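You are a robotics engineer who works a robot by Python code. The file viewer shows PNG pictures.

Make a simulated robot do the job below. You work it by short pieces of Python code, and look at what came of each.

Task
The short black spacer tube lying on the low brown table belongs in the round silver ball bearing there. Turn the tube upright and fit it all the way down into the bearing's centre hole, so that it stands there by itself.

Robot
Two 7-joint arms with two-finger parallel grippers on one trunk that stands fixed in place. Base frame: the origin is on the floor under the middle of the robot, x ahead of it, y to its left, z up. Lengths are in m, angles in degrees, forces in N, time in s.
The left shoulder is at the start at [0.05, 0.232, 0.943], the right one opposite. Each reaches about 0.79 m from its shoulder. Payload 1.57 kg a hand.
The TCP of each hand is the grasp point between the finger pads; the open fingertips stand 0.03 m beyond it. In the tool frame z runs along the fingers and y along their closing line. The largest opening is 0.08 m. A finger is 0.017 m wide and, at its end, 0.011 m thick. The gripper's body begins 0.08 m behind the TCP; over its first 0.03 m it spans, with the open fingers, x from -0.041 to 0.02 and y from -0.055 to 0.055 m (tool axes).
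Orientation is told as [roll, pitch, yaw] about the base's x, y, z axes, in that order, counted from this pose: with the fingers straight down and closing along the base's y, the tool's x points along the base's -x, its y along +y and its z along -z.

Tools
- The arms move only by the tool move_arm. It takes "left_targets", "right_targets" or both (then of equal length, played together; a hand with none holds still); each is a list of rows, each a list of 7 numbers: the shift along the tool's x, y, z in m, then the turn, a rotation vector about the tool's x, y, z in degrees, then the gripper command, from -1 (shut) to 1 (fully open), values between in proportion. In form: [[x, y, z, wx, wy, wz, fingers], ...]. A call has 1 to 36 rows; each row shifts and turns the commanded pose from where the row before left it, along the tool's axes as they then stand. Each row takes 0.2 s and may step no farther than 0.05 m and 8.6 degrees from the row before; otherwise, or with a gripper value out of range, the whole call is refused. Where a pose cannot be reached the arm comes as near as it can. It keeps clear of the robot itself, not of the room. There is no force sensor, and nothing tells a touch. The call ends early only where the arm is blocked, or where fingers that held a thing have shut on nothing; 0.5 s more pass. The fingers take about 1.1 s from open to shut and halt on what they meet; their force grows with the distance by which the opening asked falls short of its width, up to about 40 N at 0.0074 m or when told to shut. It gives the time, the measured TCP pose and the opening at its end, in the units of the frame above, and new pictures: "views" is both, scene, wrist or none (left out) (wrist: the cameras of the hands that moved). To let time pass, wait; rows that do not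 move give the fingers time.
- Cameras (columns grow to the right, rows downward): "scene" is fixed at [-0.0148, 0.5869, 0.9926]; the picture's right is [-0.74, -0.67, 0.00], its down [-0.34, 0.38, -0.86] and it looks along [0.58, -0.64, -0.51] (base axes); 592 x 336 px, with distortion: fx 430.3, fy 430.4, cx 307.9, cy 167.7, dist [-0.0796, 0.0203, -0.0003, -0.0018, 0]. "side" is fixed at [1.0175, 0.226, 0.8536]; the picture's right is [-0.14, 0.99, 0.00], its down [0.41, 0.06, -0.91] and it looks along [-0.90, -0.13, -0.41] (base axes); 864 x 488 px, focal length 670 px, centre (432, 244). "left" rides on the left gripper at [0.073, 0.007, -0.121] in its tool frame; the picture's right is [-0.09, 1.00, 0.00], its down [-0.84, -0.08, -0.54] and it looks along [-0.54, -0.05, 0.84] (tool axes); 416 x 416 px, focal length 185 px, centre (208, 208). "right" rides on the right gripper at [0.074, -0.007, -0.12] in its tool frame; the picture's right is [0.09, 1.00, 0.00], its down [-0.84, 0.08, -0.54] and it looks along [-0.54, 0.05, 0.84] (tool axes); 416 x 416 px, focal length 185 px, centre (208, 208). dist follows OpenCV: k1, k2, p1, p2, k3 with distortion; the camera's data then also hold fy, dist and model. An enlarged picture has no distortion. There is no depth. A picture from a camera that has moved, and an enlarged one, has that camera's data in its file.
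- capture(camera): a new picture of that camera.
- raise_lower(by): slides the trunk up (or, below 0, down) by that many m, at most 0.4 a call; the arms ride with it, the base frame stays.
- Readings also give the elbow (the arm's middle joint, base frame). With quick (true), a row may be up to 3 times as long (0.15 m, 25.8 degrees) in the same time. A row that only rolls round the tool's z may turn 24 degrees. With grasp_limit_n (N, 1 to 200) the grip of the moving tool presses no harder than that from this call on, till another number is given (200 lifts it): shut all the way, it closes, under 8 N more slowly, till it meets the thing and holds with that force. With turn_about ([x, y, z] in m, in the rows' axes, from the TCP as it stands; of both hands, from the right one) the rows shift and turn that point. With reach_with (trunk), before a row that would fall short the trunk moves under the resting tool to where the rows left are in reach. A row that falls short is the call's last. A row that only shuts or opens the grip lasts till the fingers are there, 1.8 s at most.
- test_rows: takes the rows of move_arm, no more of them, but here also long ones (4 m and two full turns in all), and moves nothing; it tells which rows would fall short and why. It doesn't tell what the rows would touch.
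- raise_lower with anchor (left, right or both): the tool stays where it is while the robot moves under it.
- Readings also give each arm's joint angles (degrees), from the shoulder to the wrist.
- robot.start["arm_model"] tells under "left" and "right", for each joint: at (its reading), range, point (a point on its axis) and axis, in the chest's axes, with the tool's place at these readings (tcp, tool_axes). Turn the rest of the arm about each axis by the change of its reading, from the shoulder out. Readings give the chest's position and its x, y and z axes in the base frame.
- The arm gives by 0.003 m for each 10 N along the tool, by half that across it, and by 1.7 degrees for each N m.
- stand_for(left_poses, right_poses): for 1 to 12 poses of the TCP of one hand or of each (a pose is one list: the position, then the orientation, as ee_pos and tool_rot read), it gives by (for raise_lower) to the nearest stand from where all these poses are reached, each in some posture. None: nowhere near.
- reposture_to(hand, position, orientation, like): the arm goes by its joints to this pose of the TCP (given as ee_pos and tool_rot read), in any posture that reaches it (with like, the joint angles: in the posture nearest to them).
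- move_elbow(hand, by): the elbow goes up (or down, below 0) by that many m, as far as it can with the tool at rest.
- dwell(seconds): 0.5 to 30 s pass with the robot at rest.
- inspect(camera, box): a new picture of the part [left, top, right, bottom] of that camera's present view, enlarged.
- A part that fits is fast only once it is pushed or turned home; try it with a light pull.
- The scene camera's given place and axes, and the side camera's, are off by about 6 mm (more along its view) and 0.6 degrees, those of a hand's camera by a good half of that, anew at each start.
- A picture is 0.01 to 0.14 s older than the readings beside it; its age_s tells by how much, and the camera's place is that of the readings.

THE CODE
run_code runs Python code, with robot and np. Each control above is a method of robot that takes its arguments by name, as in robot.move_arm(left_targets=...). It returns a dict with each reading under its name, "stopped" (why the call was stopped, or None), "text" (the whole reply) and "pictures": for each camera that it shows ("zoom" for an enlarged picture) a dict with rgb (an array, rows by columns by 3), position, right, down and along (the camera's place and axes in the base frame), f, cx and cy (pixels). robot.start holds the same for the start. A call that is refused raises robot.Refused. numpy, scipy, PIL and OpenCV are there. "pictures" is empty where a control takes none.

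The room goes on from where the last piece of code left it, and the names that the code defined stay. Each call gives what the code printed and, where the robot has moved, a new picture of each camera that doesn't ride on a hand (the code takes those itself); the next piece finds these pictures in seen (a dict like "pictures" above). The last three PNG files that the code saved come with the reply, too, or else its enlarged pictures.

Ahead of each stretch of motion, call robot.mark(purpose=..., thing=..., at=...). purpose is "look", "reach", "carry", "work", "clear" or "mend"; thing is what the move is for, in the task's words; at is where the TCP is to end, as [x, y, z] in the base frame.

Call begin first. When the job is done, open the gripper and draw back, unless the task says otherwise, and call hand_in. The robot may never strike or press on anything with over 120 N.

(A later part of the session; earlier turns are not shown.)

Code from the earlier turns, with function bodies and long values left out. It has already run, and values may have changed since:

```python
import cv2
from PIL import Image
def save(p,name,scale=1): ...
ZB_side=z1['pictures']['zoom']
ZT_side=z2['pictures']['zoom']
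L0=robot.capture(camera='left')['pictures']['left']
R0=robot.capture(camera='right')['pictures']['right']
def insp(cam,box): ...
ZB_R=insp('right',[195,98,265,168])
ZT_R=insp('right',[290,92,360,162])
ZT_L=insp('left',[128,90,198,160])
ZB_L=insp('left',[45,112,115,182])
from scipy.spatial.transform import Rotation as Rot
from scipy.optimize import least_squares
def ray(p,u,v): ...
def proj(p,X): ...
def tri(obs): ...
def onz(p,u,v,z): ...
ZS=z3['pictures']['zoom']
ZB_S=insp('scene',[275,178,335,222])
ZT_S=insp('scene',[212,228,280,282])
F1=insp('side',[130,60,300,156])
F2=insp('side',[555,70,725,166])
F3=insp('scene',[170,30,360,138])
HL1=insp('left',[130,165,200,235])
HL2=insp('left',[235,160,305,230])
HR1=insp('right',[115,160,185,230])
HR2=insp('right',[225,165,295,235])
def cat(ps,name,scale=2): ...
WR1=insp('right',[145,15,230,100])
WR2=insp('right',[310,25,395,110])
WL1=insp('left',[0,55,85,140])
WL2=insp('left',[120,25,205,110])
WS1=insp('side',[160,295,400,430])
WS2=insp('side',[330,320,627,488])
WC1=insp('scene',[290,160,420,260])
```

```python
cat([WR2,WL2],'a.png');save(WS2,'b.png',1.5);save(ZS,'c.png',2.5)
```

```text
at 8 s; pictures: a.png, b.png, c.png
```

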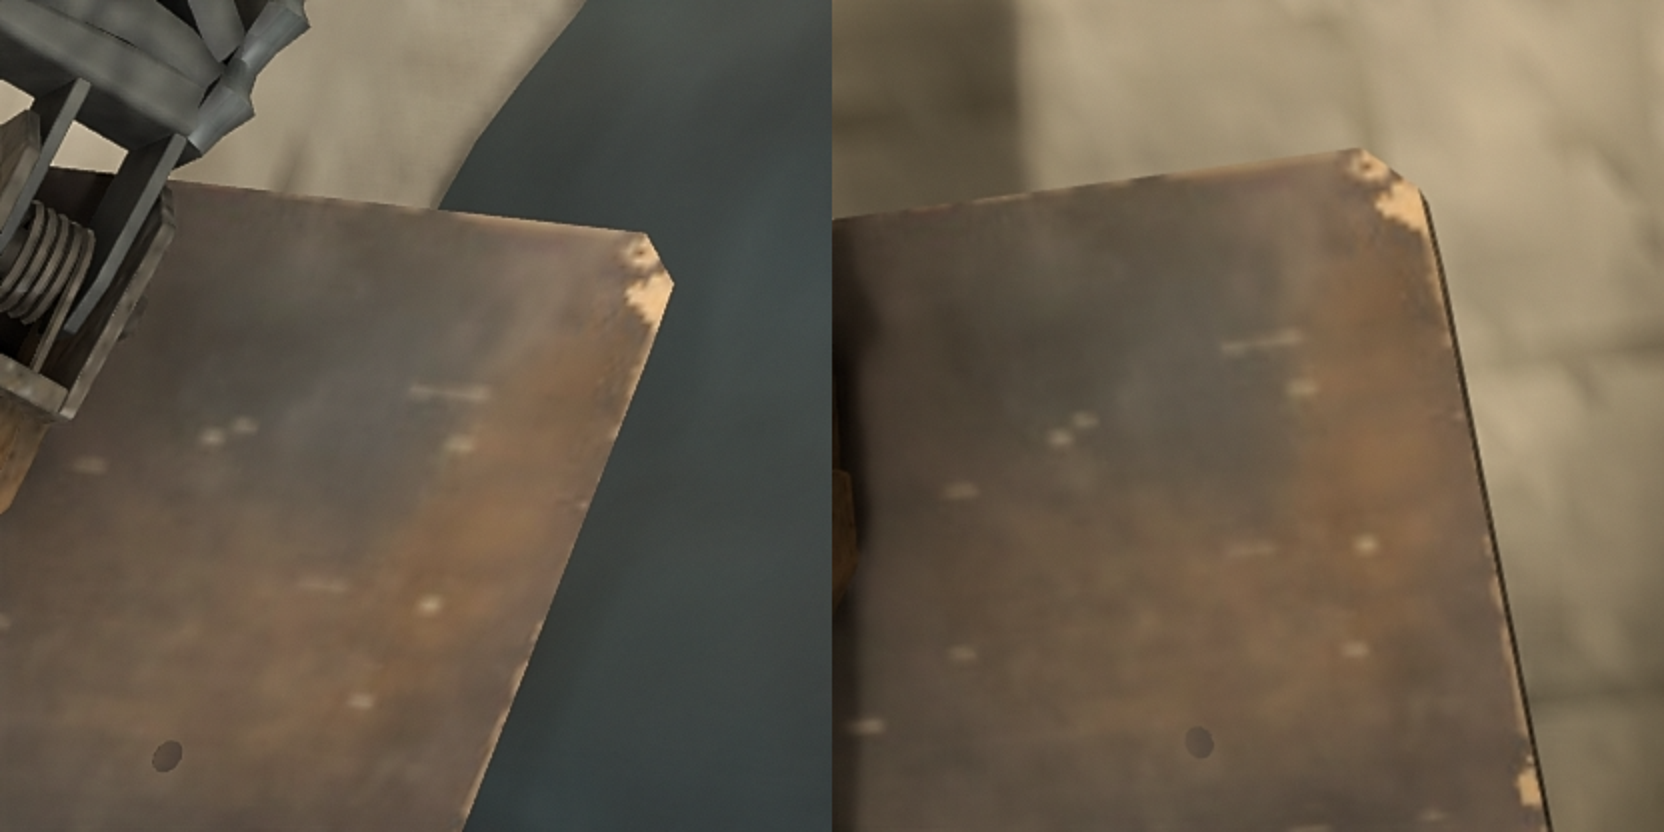

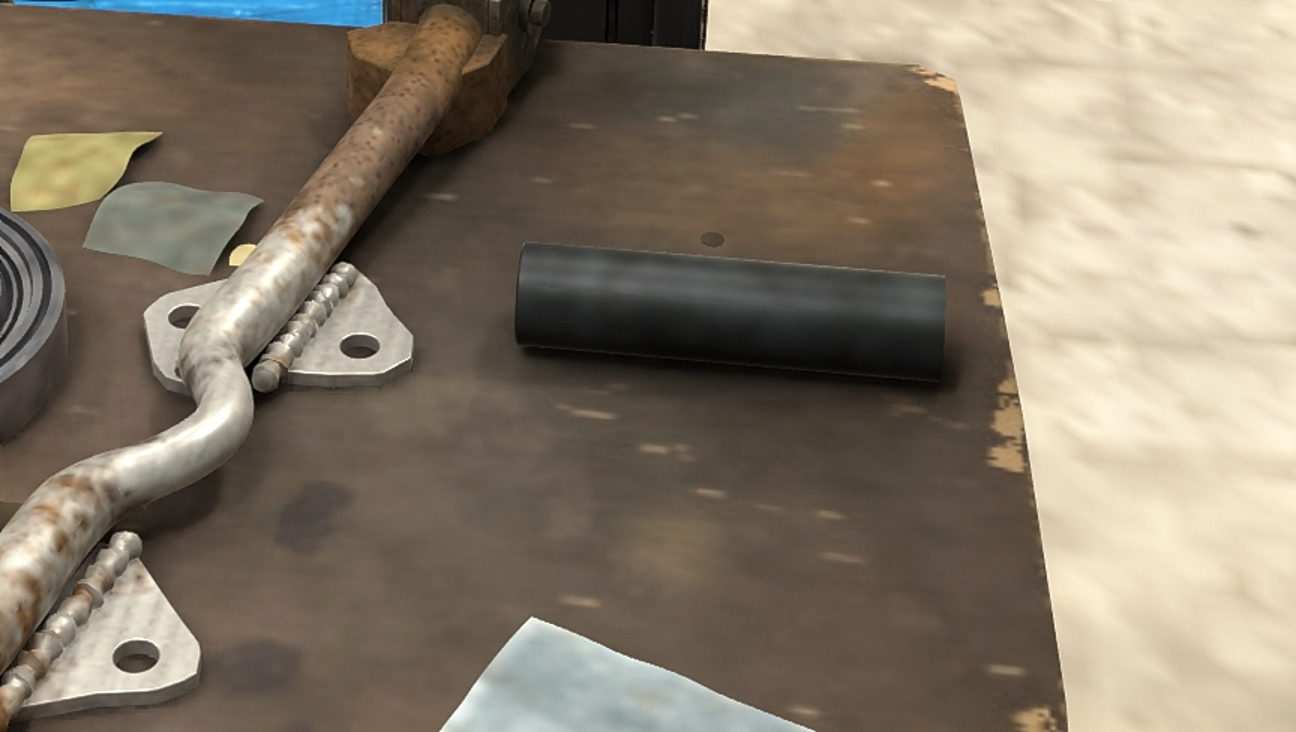

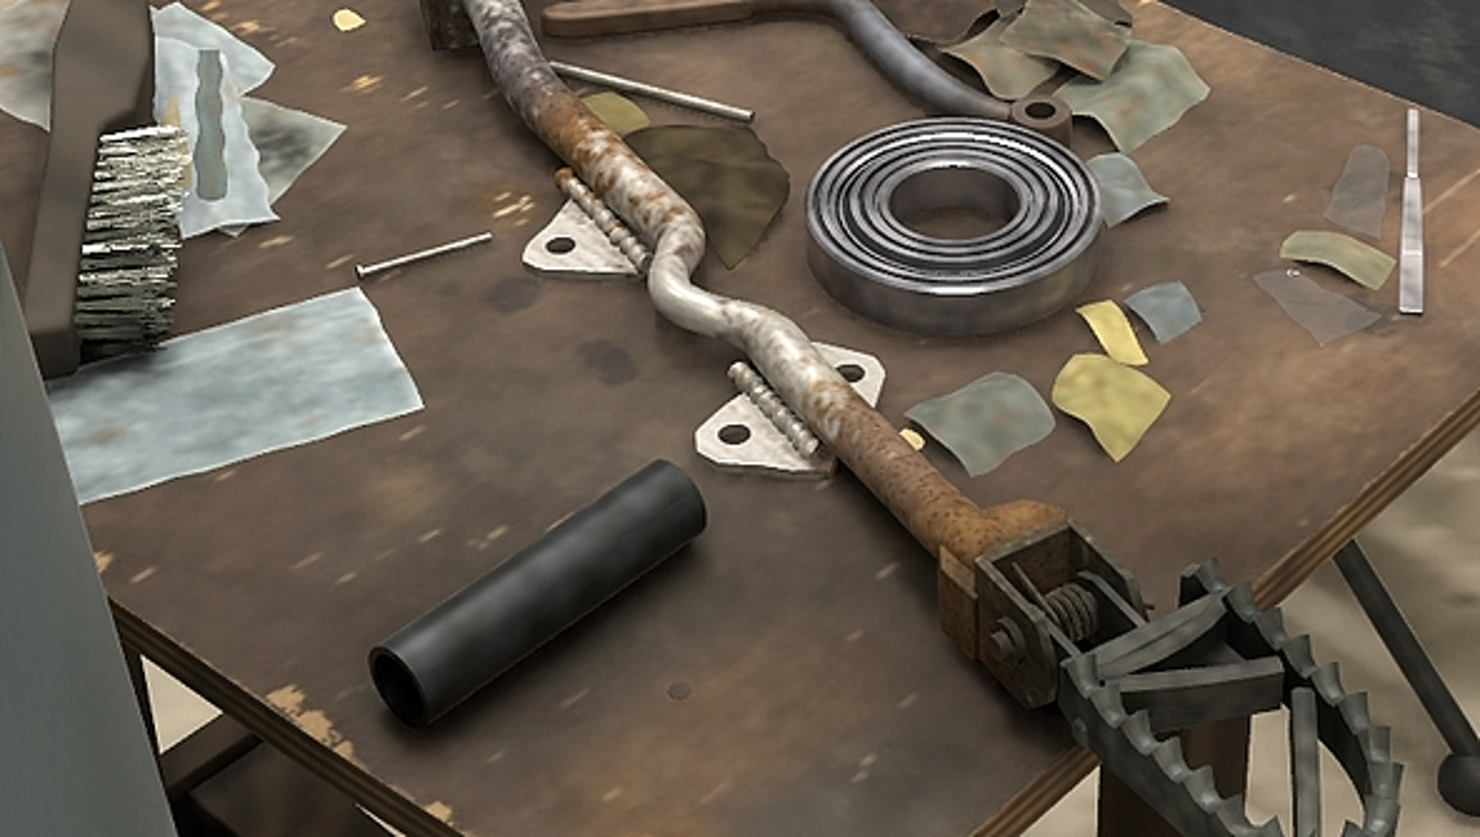

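```python
R_HOME=np.diag([-1.,1.,-1.])
def rotm(rpy): return Rot.from_euler('xyz',rpy,degrees=True).as_matrix()@R_HOME
def rpy(Rm): return Rot.from_matrix(Rm@R_HOME.T).as_euler('xyz',degrees=True)
for p in (ZB_side,ZT_side,F1,F2,WS1,WS2): p['cam']='side'
for p in (ZS,ZB_S,ZT_S,F3,WC1): p['cam']='scene'
for p in (ZB_R,ZT_R,HR1,HR2,WR1,WR2,R0): p['cam']='right'
for p in (ZB_L,ZT_L,HL1,HL2,WL1,WL2,L0): p['cam']='left'
def O(p,u,v,s=1,off=0): return (p,(u-off)/s,v/s)
feats={
'spot':[O(ZT_side,393,155),O(ZT_R,441,122,2),O(ZT_L,351,129,2),O(ZT_S,840,512,2)],
'ring':[O(ZB_side,128,250),O(ZB_R,79,483,2),O(ZB_L,172,547,2),O(ZB_S,792,121,2)],
'p1':[O(ZB_R,93,151,2),O(ZB_side,218,152),O(ZB_L,56,244,2),O(ZB_S,1081,317,2)],
'p2':[O(ZB_R,672,122,2),O(ZB_side,641,161),O(ZB_L,549,113,2)],
'hole1':[O(ZT_side,34,263),O(ZT_S,936,58,2)],
'hole2':[O(WS2,136,656,1.5),O(ZS,560,245,2.5),O(HL1,17,174,2),O(HR2,1224,99,2,832)],
'paper':[O(WS2,533,617,1.5),O(ZS,424,408,2.5),O(HL1,345,21,2),O(HR2,1615,7,2,832)],
'nail':[O(ZS,492,236,2.5),O(HL1,94,262,2),O(HR2,1240,199,2,832)],
'file1':[O(WR1,577,377,2),O(WL1,1046,274,2,832),O(WS1,641,188,1.5),O(WC1,712,366,2)],
'file2':[O(WR1,110,734,2),O(WL1,848,665,2,832),O(WS1,121,314,1.5),O(WC1,703,172,2)],
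'g1':[O(WR1,472,513,2),O(WL1,1035,409,2,832),O(WS1,525,241,1.5),O(WC1,686,317,2)],
'g2':[O(WR1,560,496,2),O(WL1,1099,378,2,832),O(WS1,607,237,1.5),O(WC1,669,345,2)],
'y1':[O(WL1,1652,368,2,832),O(WS1,1118,300,1.5),O(WC1,418,511,2)],
'c1':[O(WR1,101,82,2),O(WS1,331,97,1.5),O(WC1,940,295,2)],
'c2':[O(WR2,646,233,2),O(WL2,1361,148,2,832),O(WS2,917,65,1.5)],
'c3':[O(WR2,674,285,2),O(WL2,1421,191,2,832),O(WS2,956,81,1.5)],
'm1':[O(WR2,429,604,2),O(WL2,1366,544,2,832),O(WS2,882,184,1.5)],
'm2':[O(WR1,434,782,2),O(WL1,1141,648,2,832),O(WS1,420,357,1.5),O(WC1,584,258,2)],
'm3':[O(ZT_R,374,705,2),O(ZT_L,622,689,2),O(ZT_side,512,435),O(ZT_S,251,313,2)],
'm4':[O(ZT_R,254,675,2),O(ZT_L,489,682,2),O(ZT_side,391,413),O(ZT_S,398,238,2)],
}
ontable=['spot','c1','c2','c3','m1','m2','m3','m4']
st=robot.start
def pose(r,h): return np.array(r[h+'_ee_pos']),rotm(r[h+'_tool_rot']),r[h+'_width']
PL,PR=pose(st,'left'),pose(st,'right')
# pad corners: (pose, tool sx, tool sy, obs)
tips=[(PR,-1,-1,O(F1,266,449,1.5)),(PR,1,-1,O(F1,333,418,1.5)),(PR,-1,1,O(F1,963,474,1.5)),
(PL,-1,-1,O(F2,221,471,1.5)),(PL,-1,1,O(F2,1034,501,1.5)),(PL,1,1,O(F2,1001,462,1.5)),
(PL,1,-1,O(F3,168,597,2)),(PL,-1,-1,O(F3,128,579,2)),(PR,1,-1,O(F3,1059,237,2)),(PR,-1,-1,O(F3,1021,226,2)),(PR,1,1,O(F3,894,300,2)),
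(PL,1,-1,O(HL1,428,229,2)),(PL,-1,-1,O(HL1,471,414,2)),(PL,1,1,O(HL2,1108,200,2,832)),(PL,-1,1,O(HL2,1098,398,2,832)),
(PR,1,-1,O(HR1,522,181,2)),(PR,-1,-1,O(HR1,534,376,2)),(PR,1,1,O(HR2,1139,216,2,832)),(PR,-1,1,O(HR2,1094,404,2,832))]
cams=['side','scene','left','right']
def corr(p,c):
    M=np.stack([p['right'],p['down'],p['along']],1)
    U,_,Vt=np.linalg.svd(M);M=U@Vt
    M2=M@Rot.from_rotvec(c[3:]).as_matrix()
    q=dict(p);q['position']=np.array(p['position'])+M@c[:3];q['right'],q['down'],q['along']=M2.T
    return q
def solveBA():
    names=list(feats)
    x0=np.concatenate([np.zeros(24),[0.008,0.0005,0.03,0.435]]+[tri(feats[n])[0] for n in names])
    def res(x,verbose=False):
        C={c:x[6*i:6*i+6] for i,c in enumerate(cams)};w,e,l,zt=x[24:28];r=[]
        for c in cams:
            s=1 if c in('side','scene') else .55
            r+=list(C[c][:3]/(np.array([.004,.004,.007])*s))+list(C[c][3:]/(np.radians(.45)*s))
        r+=[(w-.008)/.001,(e-.0005)/.0007,(l-.03)/.0007]
        for i,n in enumerate(names):
            X=x[28+3*i:31+3*i];ee=[]
            for p,u,v in feats[n]:
                d=(proj(corr(p,C[p['cam']]),X)-[u,v]);r+=list(d/max(1.0,p['f']/1800));ee.append(d.round(1))
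            if n in ontable: r.append((X[2]-zt)/.0005)
            if verbose: print(n,X,*ee)
        for (P,Rm,wd),sx,sy,(p,u,v) in tips:
            X=P+Rm@[sx*w,sy*(wd/2+e),l]
            d=(proj(corr(p,C[p['cam']]),X)-[u,v]);dist=np.linalg.norm(X-p['position']);d=d/p['f']*dist
            r+=list(d/(.0005 if p['cam'] in('side','scene') else .0003))
            if verbose: print(p['cam'],(d*1000).round(2),end='; ')
        return np.array(r)
    s=least_squares(res,x0,x_scale=0.001,loss='soft_l1',f_scale=2)
    res(s.x,True)
    cov=np.linalg.inv(s.jac.T@s.jac)
    print();print(s.x[:24].reshape(4,6),s.x[24:28],np.sqrt(np.diag(cov))[24:34])
    return {c:s.x[6*i:6*i+6] for i,c in enumerate(cams)},s.x[27],{n:s.x[28+3*i:31+3*i] for i,n in enumerate(names)}
CC,ZTAB,FP=solveBA()
```

```text
spot [0.4142 0.2124 0.4289] [-0.5 -0. ] [ 0.  -0.1] [-0.1  0.2] [-0.3  0.7]
ring [ 0.5078 -0.0419  0.4426] [ 0.3 -0.1] [-0.2  0.8] [ 0.1 -0.7] [ 0.7 -0.2]
p1 [ 0.4534 -0.0436  0.4312] [ 0.2 -0.1] [-0.4 -0.4] [0.1 0.3] [0.5 0.4]
p2 [0.4397 0.0583 0.4292] [0.3 0.3] [-0.6  0.2] [-0.1 -0.3]
hole1 [0.4742 0.1333 0.4329] [-0. -0.] [-0.  0.]
hole2 [0.5803 0.1053 0.4326] [0.2 0.1] [0.6 0. ] [-0.1 -0.1] [0.  0.4]
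paper [0.5539 0.1829 0.4291] [-0.5  0.1] [-0.2 -0.1] [0.1 0.1] [ 0.4 -0.2]
nail [0.6032 0.1149 0.4304] [-0.5 -0.3] [ 0. -0.] [-0.1 -0.3]
file1 [ 0.36   -0.049   0.4304] [-0.2 -0.1] [-0.2  0.1] [ 0.2 -0. ] [-0.6  0.3]
file2 [ 0.4252 -0.1393  0.4308] [ 0.1 -0.4] [-0.3  0.3] [0.1 0.4] [-0.4  0.1]
g1 [ 0.3821 -0.0677  0.4287] [-0.  -0.2] [0.1 0.4] [ 0.1 -0.1] [0.2 0.1]
g2 [ 0.3779 -0.0507  0.4286] [ 0.1 -0.2] [-0.2 -0. ] [-0.5 -0.1] [-0.8  0.4]
y1 [0.3865 0.066  0.4288] [0. 0.] [ 0. -0.] [ 0.1 -0. ]
c1 [ 0.3275 -0.1361  0.4281] [-0.3  0.2] [ 1.4 -0.5] [ 0.3 -1.5]
c2 [0.3238 0.2641 0.4288] [-0.4 -0.1] [-0.1 -0. ] [ 0.6 -0. ]
c3 [0.3306 0.2742 0.4287] [0.1 0.4] [ 0.1 -0.4] [-0.4  0.1]
m1 [0.3831 0.2541 0.4286] [ 0.3 -0.1] [0.5 0.1] [-0.9 -0.1]
m2 [ 0.4277 -0.073   0.4284] [ 0.7 -0. ] [ 0.  -0.2] [-0.8 -0.3] [-0.  -0.6]
m3 [0.5131 0.2434 0.429 ] [-0.3 -0.1] [0.1 0.1] [0.5 0.3] [0.4 0.2]
m4 [0.5096 0.2173 0.4289] [-0.  -0.2] [-0.1  0.2] [0.2 0.3] [0.1 0.4]
side [-0.29  0.24]; side [ 0.17 -0.03]; side [0.26 0.44]; side [ 0.51 -0.39]; side [-0.07 -0.14]; side [-0.04 -0.18]; scene [0.12 0.04]; scene [-0.08 -0.45]; scene [ 0.38 -0.03]; scene [-0.05  0.08]; scene [-0.22  0.3 ]; left [0.04 0.  ]; left [0.07 0.13]; left [-0.04  0.01]; left [-0.14 -0.16]; right [0.03 0.05]; right [-0.13  0.02]; right [-0.01  0.07]; right [ 0.03 -0.15]; 
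[[ 0.001   0.0012 -0.008   0.002   0.0071 -0.002 ]
 [ 0.0035  0.0028  0.0012 -0.0178  0.0062  0.0024]
 [-0.0028 -0.0007 -0.0003  0.0041 -0.0063 -0.0045]
 [ 0.0022 -0.0006 -0.0019  0.0011  0.005  -0.0005]] [0.0081 0.0008 0.0299 0.4287] [0.0001 0.0001 0.0007 0.0009 0.0007 0.0003 0.0009 0.0006 0.0004 0.0009]
at 8 s; pictures: none, as the robot has not moved
```

```python
def K(p): return corr(p,CC[p['cam']])
def triK(obs): return tri([(K(p),u,v) for p,u,v in obs])
print('bearing',triK([O(ZB_side,412,220),O(ZB_R,418,424,2),O(ZB_L,421,433,2),O(ZB_S,604,325,2)]))
print('tube end -y',triK([O(ZT_side,198,210),O(ZT_R,141,386,2),O(ZT_L,162,440,2),O(ZT_S,838,172,2)]))
print('tube end +y',triK([O(ZT_side,628,245),O(ZT_R,672,439,2),O(ZT_L,696,390,2),O(ZT_S,345,505,2)]))
# circle fits from rim points
bore=[O(ZB_side,321,232),O(ZB_side,504,208),O(ZB_side,425,166),O(ZB_side,400,274),O(ZB_R,307,430,2),O(ZB_R,529,416,2),O(ZB_R,424,306,2),O(ZB_R,412,542,2),O(ZB_S,461,325,2),O(ZB_S,747,325,2),O(ZB_S,604,244,2),O(ZB_S,604,407,2),O(ZB_L,307,398,2),O(ZB_L,534,470,2),O(ZB_L,383,324,2),O(ZB_L,460,543,2)]
def fitcirc(obs,x0):
    def r(x): return [(np.linalg.norm(onz(K(p),u,v,x[2])[:2]-x[:2])-x[3])*1000 for p,u,v in obs]
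    s=least_squares(r,x0);return s.x,s.fun.round(2)
print('bore',fitcirc(bore,[.49,.016,.447,.02]))
outer=[O(ZB_R,162,430,2),O(ZB_R,676,385,2),O(ZB_R,405,682,2),O(ZB_S,275,335,2),O(ZB_S,933,335,2),O(ZB_S,604,137,2),O(ZB_S,604,526,2),O(ZB_side,200,255),O(ZB_side,622,203),O(ZB_side,385,353),O(ZB_side,440,100)]
print('outer',fitcirc(outer,[.49,.016,.447,.045]))
```

```text
bearing (array([0.491 , 0.0191, 0.4451]), [0.2, 0.0, 0.5, 0.4])
tube end -y (array([0.4591, 0.1695, 0.4407]), [0.3, 0.3, 0.1, 0.3])
tube end +y (array([0.4589, 0.2679, 0.442 ]), [0.7, 1.0, 0.2, 0.5])
bore (array([0.4912, 0.0192, 0.4456, 0.0204]), array([ 0.1 ,  0.13, -0.06, -0.12,  0.03, -0.24, -0.15,  0.24,  0.05,  0.05, -0.35, -0.47, -0.  ,  0.24,  0.55,  0.  ]))
outer (array([0.4913, 0.0192, 0.4457, 0.0471]), array([-0.26, -0.38, -0.16, -0.23, -0.17,  0.48,  0.33, -0.15,  0.13,  0.27,  0.14]))
at 8 s; pictures: none, as the robot has not moved
```

```python
# tube axis from silhouette points
sil=[O(ZT_side,205,158),O(ZT_side,629,192),O(ZT_side,197,262),O(ZT_side,624,299),O(ZT_R,170,314,2),O(ZT_R,695,371,2),O(ZT_R,125,458,2),O(ZT_R,645,508,2),O(ZT_L,150,370,2),O(ZT_L,685,317,2),O(ZT_L,178,511,2),O(ZT_L,703,461,2),O(ZT_S,305,432,2),O(ZT_S,795,105,2),O(ZT_S,395,573,2),O(ZT_S,880,236,2)]
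def rr(x):
    a=np.array([x[0],.17,x[1]]);b=np.array([x[2],.268,x[3]]);t=(b-a)/np.linalg.norm(b-a);r=[]
    for p,u,v in sil:
        o,d=ray(K(p),u,v);n=np.cross(d,t);n/=np.linalg.norm(n);r.append((abs(n@(o-a))-x[4])*1000)
    return r
s=least_squares(rr,[.459,.441,.459,.441,.0125]);print(s.x,s.fun.round(2))
# bar and peg
print('bar mid',triK([O(WS2,320,222,1.5),O(ZS,835,405,2.5)]))
print('bar bend',triK([O(WS2,212,350,1.5),O(ZS,765,325,2.5)]))
print('bar end',triK([O(WS2,450,30,1.5),O(ZS,985,545,2.5)]))
SD=dict(st['pictures']['side']);SD['cam']='side'
print('peg',triK([O(SD,420,315),O(L0,165,85,2),O(R0,603,68,2)]))
PG1=insp('side',[385,255,515,345]);PG2=insp('scene',[290,235,390,310]);PG1['cam']='side';PG2['cam']='scene'
save(PG1,'a.png',1.5);save(PG2,'b.png',2)
def Rtool(zdir,xdir):
    z=np.array(zdir,float);z/=np.linalg.norm(z);x=np.array(xdir,float);x-=z*(x@z);x/=np.linalg.norm(x);return np.stack([x,np.cross(z,x),z],1)
th=np.radians(45)
Rg=Rtool([0,np.sin(th),-np.cos(th)],[0,1,1]);Pg=np.array([.459,.18,.4585])
for psi in (0,20,30,45,60,90):
    Rp=Rot.from_euler('z',psi,degrees=True).as_matrix()@Rot.from_euler('x',-90,degrees=True).as_matrix()@Rg
    bt=Rg.T@(np.array([.459,.268,.4412])-Pg)
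    Pp=np.array([.4912,.0192,.4287])-Rp@bt
    print(psi,Pp,rpy(Rp),robot.stand_for(right_poses=[list(Pg)+list(rpy(Rg)),list(Pp)+list(rpy(Rp))])['text'])
```

```text
[0.4592 0.4408 0.4591 0.4412 0.0119] [-0.1  -0.02 -0.02  0.09  0.1  -0.25  0.01 -0.41 -0.09 -0.08 -0.13 -0.14  0.3   0.38  0.09  0.27]
bar mid (array([0.4478, 0.119 , 0.4483]), [0.6, 0.6])
bar bend (array([0.4934, 0.102 , 0.4432]), [0.8, 0.8])
bar end (array([0.3711, 0.1406, 0.4572]), [0.3, 0.3])
peg (array([0.3192, 0.1135, 0.4454]), [5.4, 6.8, 2.1])
0 [0.4912 0.0365 0.5167] [  0. -45. -90.] by: None
20 [0.4853 0.0355 0.5167] [ -0. -45. -70.] by: None
30 [0.4826 0.0342 0.5167] [  0. -45. -60.] by: None
45 [0.479  0.0314 0.5167] [  0. -45. -45.] by: -0.1
60 [0.4762 0.0279 0.5167] [  0. -45. -30.] by: -0.1
90 [0.4739 0.0192 0.5167] [  0. -45.  -0.] by: -0.1
at 8 s; pictures: scene, side, a.png, b.png
```

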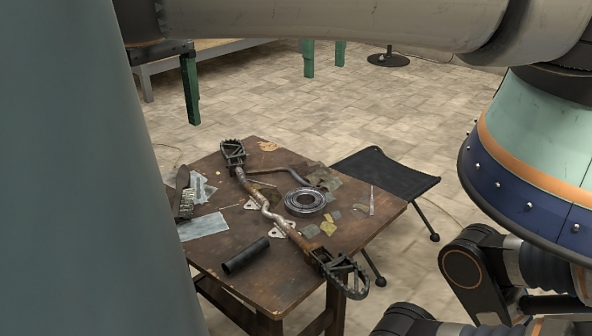

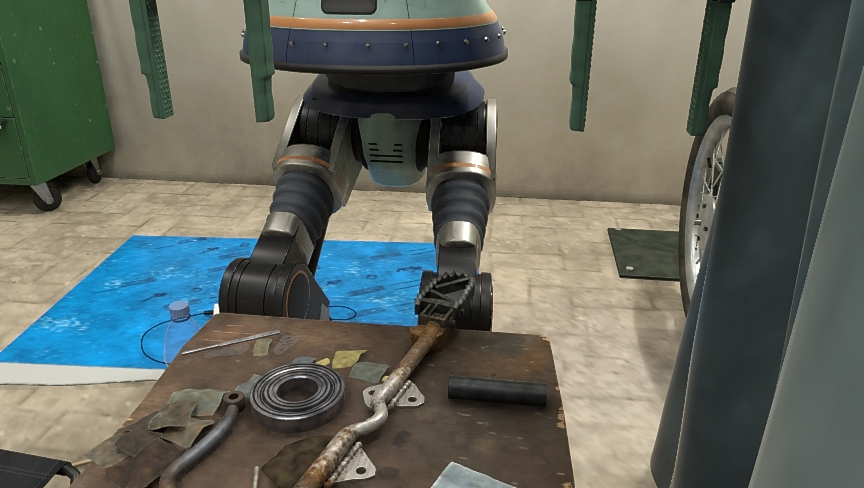

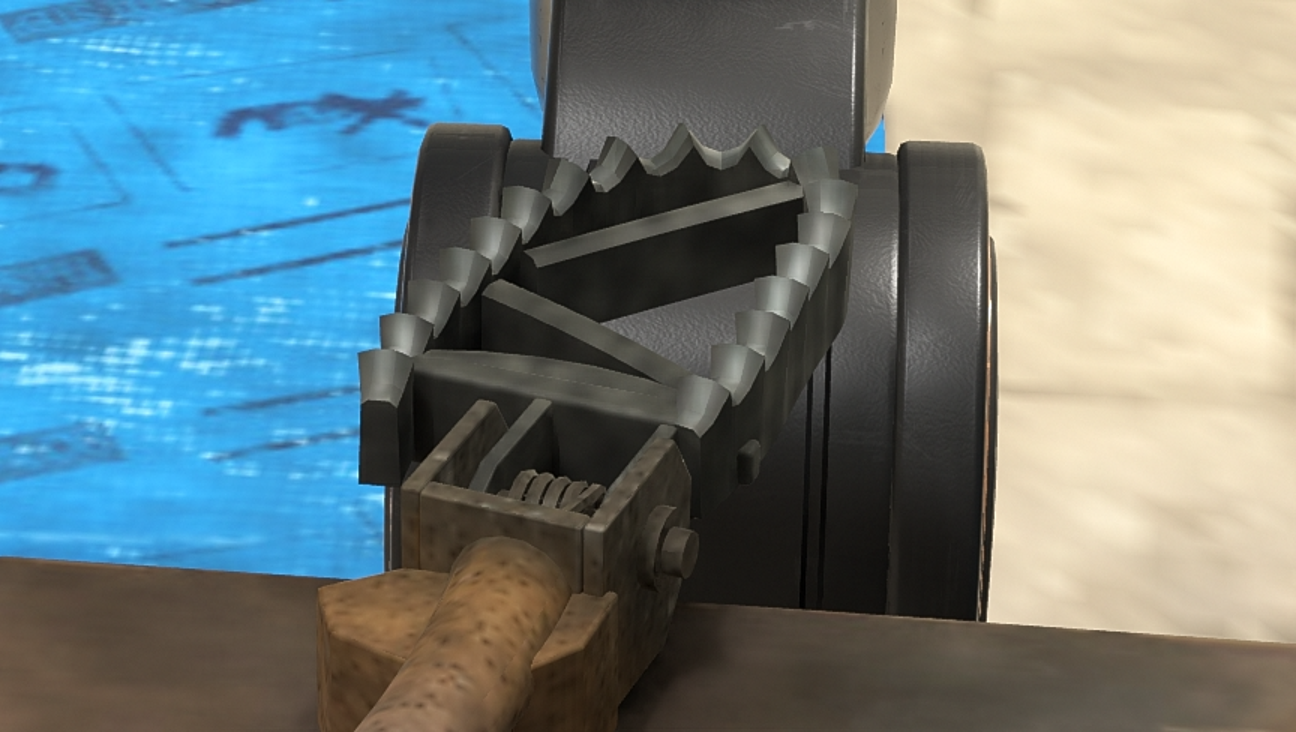

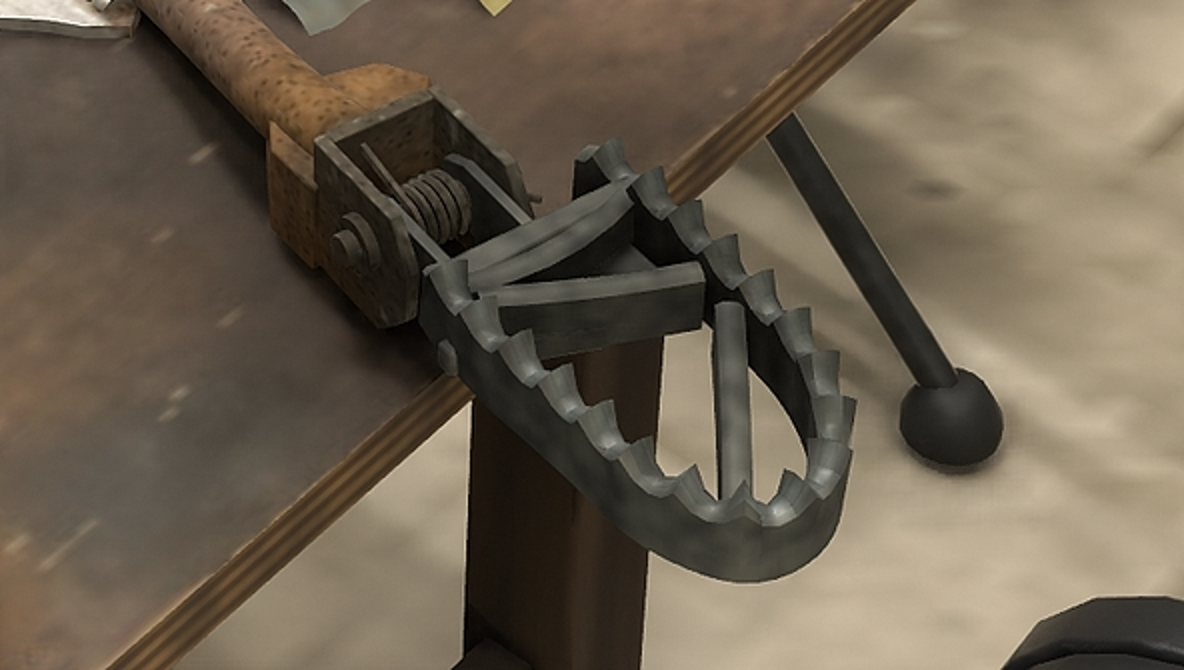

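```python
from scipy.spatial.transform import Slerp
def Rx(a): return Rot.from_euler('x',a,degrees=True).as_matrix()
def Rz(a): return Rot.from_euler('z',a,degrees=True).as_matrix()
def rows_from(P,Rm,poses):
    rows=[]
    for P2,R2,g in poses:
        rows.append([float(v) for v in list(Rm.T@(P2-P))+list(Rot.from_matrix(Rm.T@R2).as_rotvec(degrees=True))+[g]]);P,Rm=P2,R2
    return rows
def slerp(Ra,Rb,s): return Ra@Rot.from_rotvec(Rot.from_matrix(Ra.T@Rb).as_rotvec()*s).as_matrix()
def ease(t,a=.25):
    t=np.clip(t,0,1);v=1/(1-a)
    return v*t*t/(2*a) if t<a else (1-v*(1-t)**2/(2*a) if t>1-a else v*(t-a/2))
def bez(pts,s):
    pts=[np.array(p,float) for p in pts]
    while len(pts)>1: pts=[a*(1-s)+b*s for a,b in zip(pts,pts[1:])]
    return pts[0]
def lim(rows):
    r=np.array(rows);return np.linalg.norm(r[:,:3],axis=1).max(),np.linalg.norm(r[:,3:6],axis=1).max()
th=np.radians(30)
Rg=Rtool([0,np.sin(th),-np.cos(th)],[0,-1,0]);Pg=np.array([.4592,.186,.4619])
Ppre=Pg+[0,.012,.055]
n=16
reach=[(bez([PL[0],[.468,.245,.70],Ppre+[0,.015,.07],Ppre],ease(i/n)),slerp(PL[1],Rg,ease(i/n)),1-.75*ease(i/n)) for i in range(1,n+1)]
rows=rows_from(PL[0],PL[1],reach);print(lim(rows))
BORE=np.array([.4912,.0192,ZTAB])
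bt=Rg.T@(np.array([.4592,.268,.4407])-Pg)
AM=st['arm_model']['left'];CH=np.array(st['chest position'])
def fk(q):
    T=np.eye(4);pts=[]
    for a,p,ax,qi in zip(AM['at'],AM['point'],AM['axis'],q):
        p=np.array(p);pts.append(T[:3,:3]@p+T[:3,3]+CH)
        Rm=Rot.from_rotvec(np.array(ax)/np.linalg.norm(ax)*np.radians(qi-a)).as_matrix();S=np.eye(4);S[:3,:3]=Rm;S[:3,3]=p-Rm@p;T=T@S
    return T[:3,:3]@AM['tcp']+T[:3,3]+CH,T[:3,:3]@np.array(AM['tool_axes']).T,pts
def ik(P,Rm,q0):
    def r(q):
        p,R2,_=fk(q);return np.concatenate([(p-P)*1000,Rot.from_matrix(R2.T@Rm).as_rotvec(degrees=True)*3,(q-q0)*.02])
    lo,hi=np.array(AM['range']).T
    return least_squares(r,q0,bounds=(lo,hi)).x
for psi in (0,15,30):
    Rp=Rz(psi)@Rx(-90)@Rg;Pp=BORE-Rp@bt
    Pab=Pp+[0,0,.035]
    m=14
    carry=[(bez([Pg,Pg+[0,.01,.12],Pab+[0,.03,.05],Pab],i/m),slerp(Rg,Rp,np.clip((i-1)/(m-2),0,1)),-1) for i in range(1,m+1)]
    full=reach+[(Pg,Rg,.25)]+carry+[(Pp,Rp,-1)]
    print(psi,Pp,rpy(Rp),robot.test_rows(left_targets=rows_from(PL[0],PL[1],full))['text'])
    q=np.array(AM['at'])
    for i,(P,Rm,g) in enumerate(full):
        q=ik(P,Rm,q)
        if i%4==0 or i==len(full)-1: print('  ',i,q.round(0),'elbow',fk(q)[2][3].round(3),'wrist',fk(q)[2][5].round(3))
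```

```text
(np.float64(0.023728386940164388), np.float64(7.812298258330156))
0 [0.4912 0.0404 0.5107] [-0. 60. 90.] every row is in reach
   0 [  97.   55.  -97.   90.  -86.   89. -144.] elbow [0.234 0.463 0.962] wrist [0.479 0.315 0.959]
   4 [  93.   50. -100.   99.  -97.   84. -108.] elbow [0.255 0.446 0.95 ] wrist [0.455 0.246 0.91 ]
   8 [  83.   36. -105.   96. -111.   85.  -64.] elbow [0.296 0.392 0.909] wrist [0.441 0.164 0.818]
   12 [  72.   21. -107.   78. -117.   88.  -33.] elbow [0.316 0.322 0.851] wrist [0.452 0.105 0.724]
   16 [  63.   10. -108.   57. -119.   83.  -29.] elbow [0.308 0.264 0.802] wrist [0.459 0.081 0.644]
   20 [  70.   28.  -97.   80. -110.   77.  -32.] elbow [0.302 0.352 0.846] wrist [0.466 0.139 0.748]
   24 [ 64.  35. -84.  81. -93.  62. -48.] elbow [0.278 0.385 0.833] wrist [0.479 0.194 0.766]
   28 [ 48.  30. -67.  66. -69.  55. -81.] elbow [0.253 0.363 0.772] wrist [0.49  0.225 0.691]
   31 [  43.   19.  -61.   46.  -61.   59. -101.] elbow [0.25  0.312 0.741] wrist [0.491 0.222 0.616]
15 [0.4857 0.0397 0.5107] [  0.  60. 105.] every row is in reach
   0 [  97.   55.  -97.   90.  -86.   89. -144.] elbow [0.234 0.463 0.962] wrist [0.479 0.315 0.959]
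   4 [  93.   50. -100.   99.  -97.   84. -108.] elbow [0.255 0.446 0.95 ] wrist [0.455 0.246 0.91 ]
   8 [  83.   36. -105.   96. -111.   85.  -64.] elbow [0.296 0.392 0.909] wrist [0.441 0.164 0.818]
   12 [  72.   21. -107.   78. -117.   88.  -33.] elbow [0.316 0.322 0.851] wrist [0.452 0.105 0.724]
   16 [  63.   10. -108.   57. -119.   83.  -29.] elbow [0.308 0.264 0.802] wrist [0.459 0.081 0.644]
   20 [  69.   28.  -98.   83. -112.   77.  -27.] elbow [0.301 0.356 0.846] wrist [0.458 0.138 0.748]
   24 [  63.   38.  -86.   89. -101.   56.  -33.] elbow [0.269 0.399 0.835] wrist [0.453 0.191 0.765]
   28 [ 45.  36. -71.  81. -78.  37. -61.] elbow [0.231 0.393 0.773] wrist [0.442 0.219 0.691]
   31 [ 35.  27. -61.  66. -67.  38. -85.] elbow [0.213 0.351 0.727] wrist [0.439 0.215 0.616]
30 [0.4806 0.0376 0.5107] [  0.  60. 120.] every row is in reach
   0 [  97.   55.  -97.   90.  -86.   89. -144.] elbow [0.234 0.463 0.962] wrist [0.479 0.315 0.959]
   4 [  93.   50. -100.   99.  -97.   84. -108.] elbow [0.255 0.446 0.95 ] wrist [0.455 0.246 0.91 ]
   8 [  83.   36. -105.   96. -111.   85.  -64.] elbow [0.296 0.392 0.909] wrist [0.441 0.164 0.818]
   12 [  72.   21. -107.   78. -117.   88.  -33.] elbow [0.316 0.322 0.851] wrist [0.452 0.105 0.724]
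   16 [  63.   10. -108.   57. -119.   83.  -29.] elbow [0.308 0.264 0.802] wrist [0.459 0.081 0.644]
   20 [  69.   29.  -98.   84. -115.   76.  -21.] elbow [0.299 0.358 0.845] wrist [0.45  0.136 0.747]
   24 [  63.   40.  -88.   95. -112.   54.  -16.] elbow [0.264 0.405 0.835] wrist [0.428 0.182 0.764]
   28 [  48.   41.  -82.   92. -109.   20.  -19.] elbow [0.229 0.41  0.788] wrist [0.398 0.201 0.69 ]
   31 [ 34.  32. -71.  79. -82.  15. -57.] elbow [0.201 0.375 0.732] wrist [0.39  0.195 0.616]
at 8 s; pictures: scene, side
```

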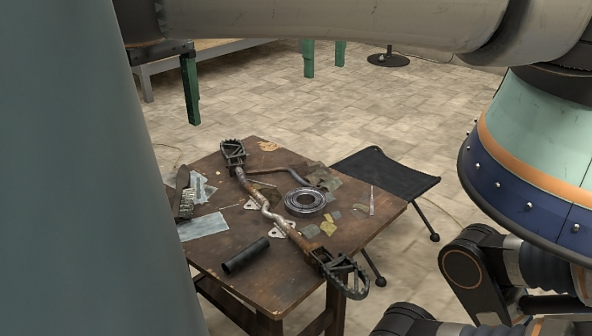

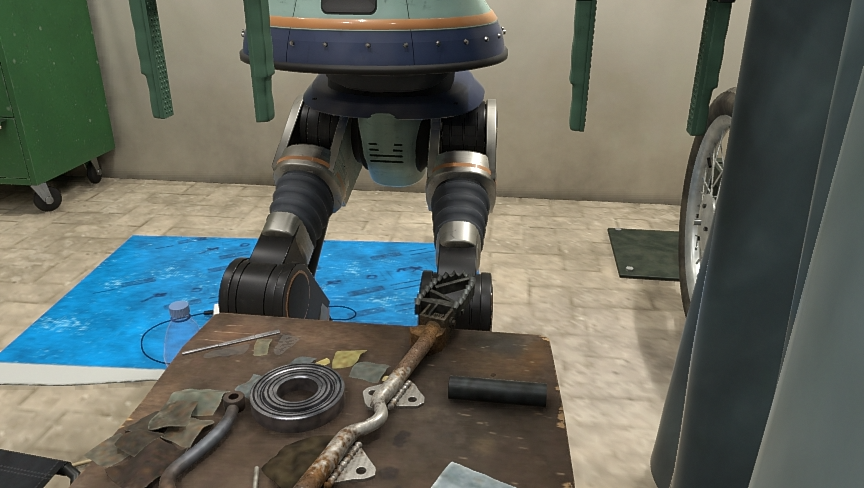

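```python
robot.mark(purpose='reach',thing='black spacer tube',at=[float(v) for v in Pg])
r=robot.move_arm(left_targets=rows,views='wrist');print(r['text'])
cur=(Ppre,Rg)
W=r['pictures']['left'];W['cam']='left'
def cyl(a,b,rad,n=48):
    a=np.array(a);b=np.array(b);t=(b-a)/np.linalg.norm(b-a);u=np.cross(t,[1,0,0]);u/=np.linalg.norm(u);v=np.cross(t,u)
    an=np.linspace(0,2*np.pi,n,endpoint=False);c=rad*(np.outer(np.cos(an),u)+np.outer(np.sin(an),v))
    return np.concatenate([a+c,b+c])
def overlay(p,X,name,s=2):
    im=cv2.resize(np.asarray(p['rgb']).astype(np.uint8),None,fx=s,fy=s,interpolation=cv2.INTER_CUBIC)
    for u,v in proj(K(p),X)*s: cv2.circle(im,(int(round(u)),int(round(v))),1,(255,40,40),-1)
    Image.fromarray(im).save(name)
TA,TB=np.array([.4592,.1695,.4407]),np.array([.4591,.268,.4409])
overlay(W,cyl(TA,TB,.012),'a.png')
uv=proj(K(W),(TA+TB)/2);Z=insp('left',[int(uv[0]-60),int(uv[1]-70),int(uv[0]+60),int(uv[1]+50)]);Z['cam']='left'
overlay(Z,cyl(TA,TB,.012),'b.png')
print(Ppre,rpy(Rg))
```

```text
time: 11.6
left_ee_pos: [0.4593, 0.1989, 0.517]
left_tool_rot: [0.2, -30.2, 90.1]
left_width: 0.0511
left_joint angles: [69.4, 16.6, -107.6, 69.7, -116.8, 88.5, -26.7]
left_elbow: [0.3158, 0.2955, 0.8385]
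right_ee_pos: [0.4892, -0.0335, 0.749]
right_tool_rot: [0.1, 0.0, -0.1]
right_width: 0.0803
right_joint angles: [94.7, 12.7, -94.0, 75.8, -84.8, 88.3, -117.1]
right_elbow: [0.3425, -0.2783, 0.9653]
left joints allow a turn about the tool's z of: [150.0, -220.0]
trunk travel left (down, up): [-0.111, 0.331]
chest position: [-0.0003, 0.0006, 0.9431]
chest axes: [[1.0, 0.0, 0.0], [0.0, 1.0, 0.0001], [0.0, -0.0001, 1.0]]
[0.4592 0.198  0.5169] [  0. -30.  90.]
at 12 s; pictures: scene, side, a.png, b.png
```

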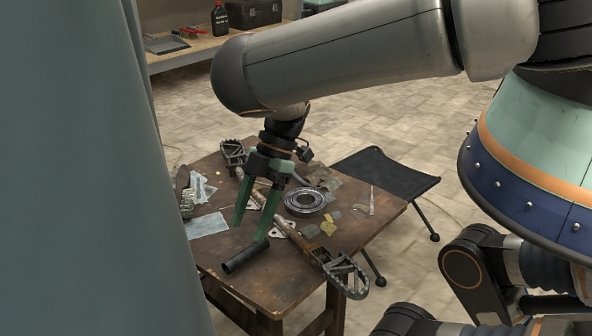

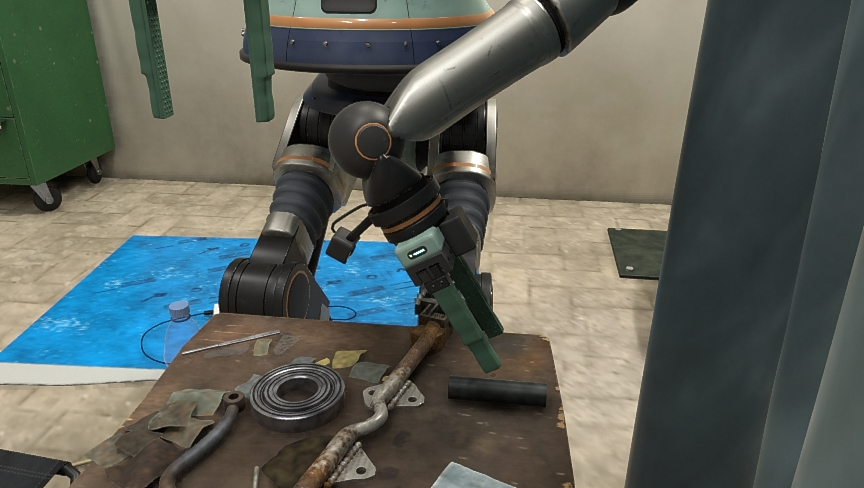

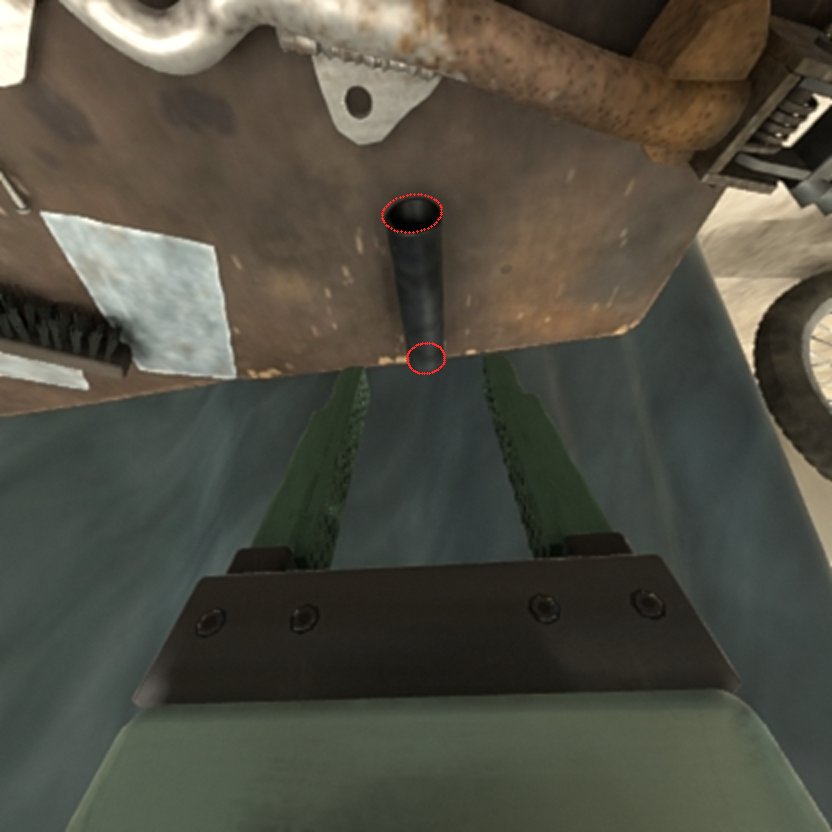

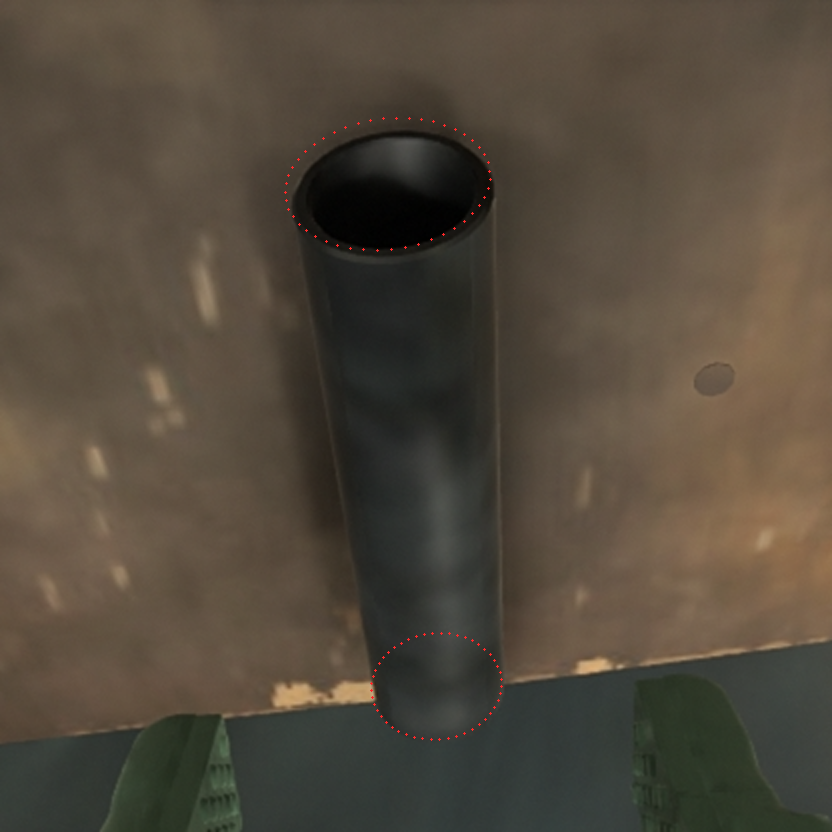

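```python
print('spot',proj(K(Z),FP['spot'])*2,'seen 714,379', onz(K(Z),357,189.5,ZTAB),FP['spot'])
print('m4',onz(K(Z),96/2,461/2,ZTAB),FP['m4'],'m3',onz(K(Z),120/2,576/2,ZTAB),FP['m3'],'m1',onz(K(Z),765/2,540/2,ZTAB),FP['m1'])
print('hole1',onz(K(W),358/2,102/2,FP['hole1'][2]),FP['hole1'])
R1=robot.capture(camera='right')['pictures']['right'];R1['cam']='right'
cat([R0,R1],'a.png')
overlay(ZT_side,cyl(TA,TB,.012),'b.png',1.5);overlay(ZT_S,cyl(TA,TB,.012),'c.png',2)
```

```text
spot [711.186  371.1136] seen 714,379 [0.4135 0.2141 0.4287] [0.4142 0.2124 0.4289]
m4 [0.5091 0.2187 0.4287] [0.5096 0.2173 0.4289] m3 [0.5126 0.2452 0.4287] [0.5131 0.2434 0.429 ] m1 [0.3998 0.2506 0.4287] [0.3831 0.2541 0.4286]
hole1 [0.4736 0.1343 0.4329] [0.4742 0.1333 0.4329]
at 12 s; pictures: a.png, b.png, c.png
```

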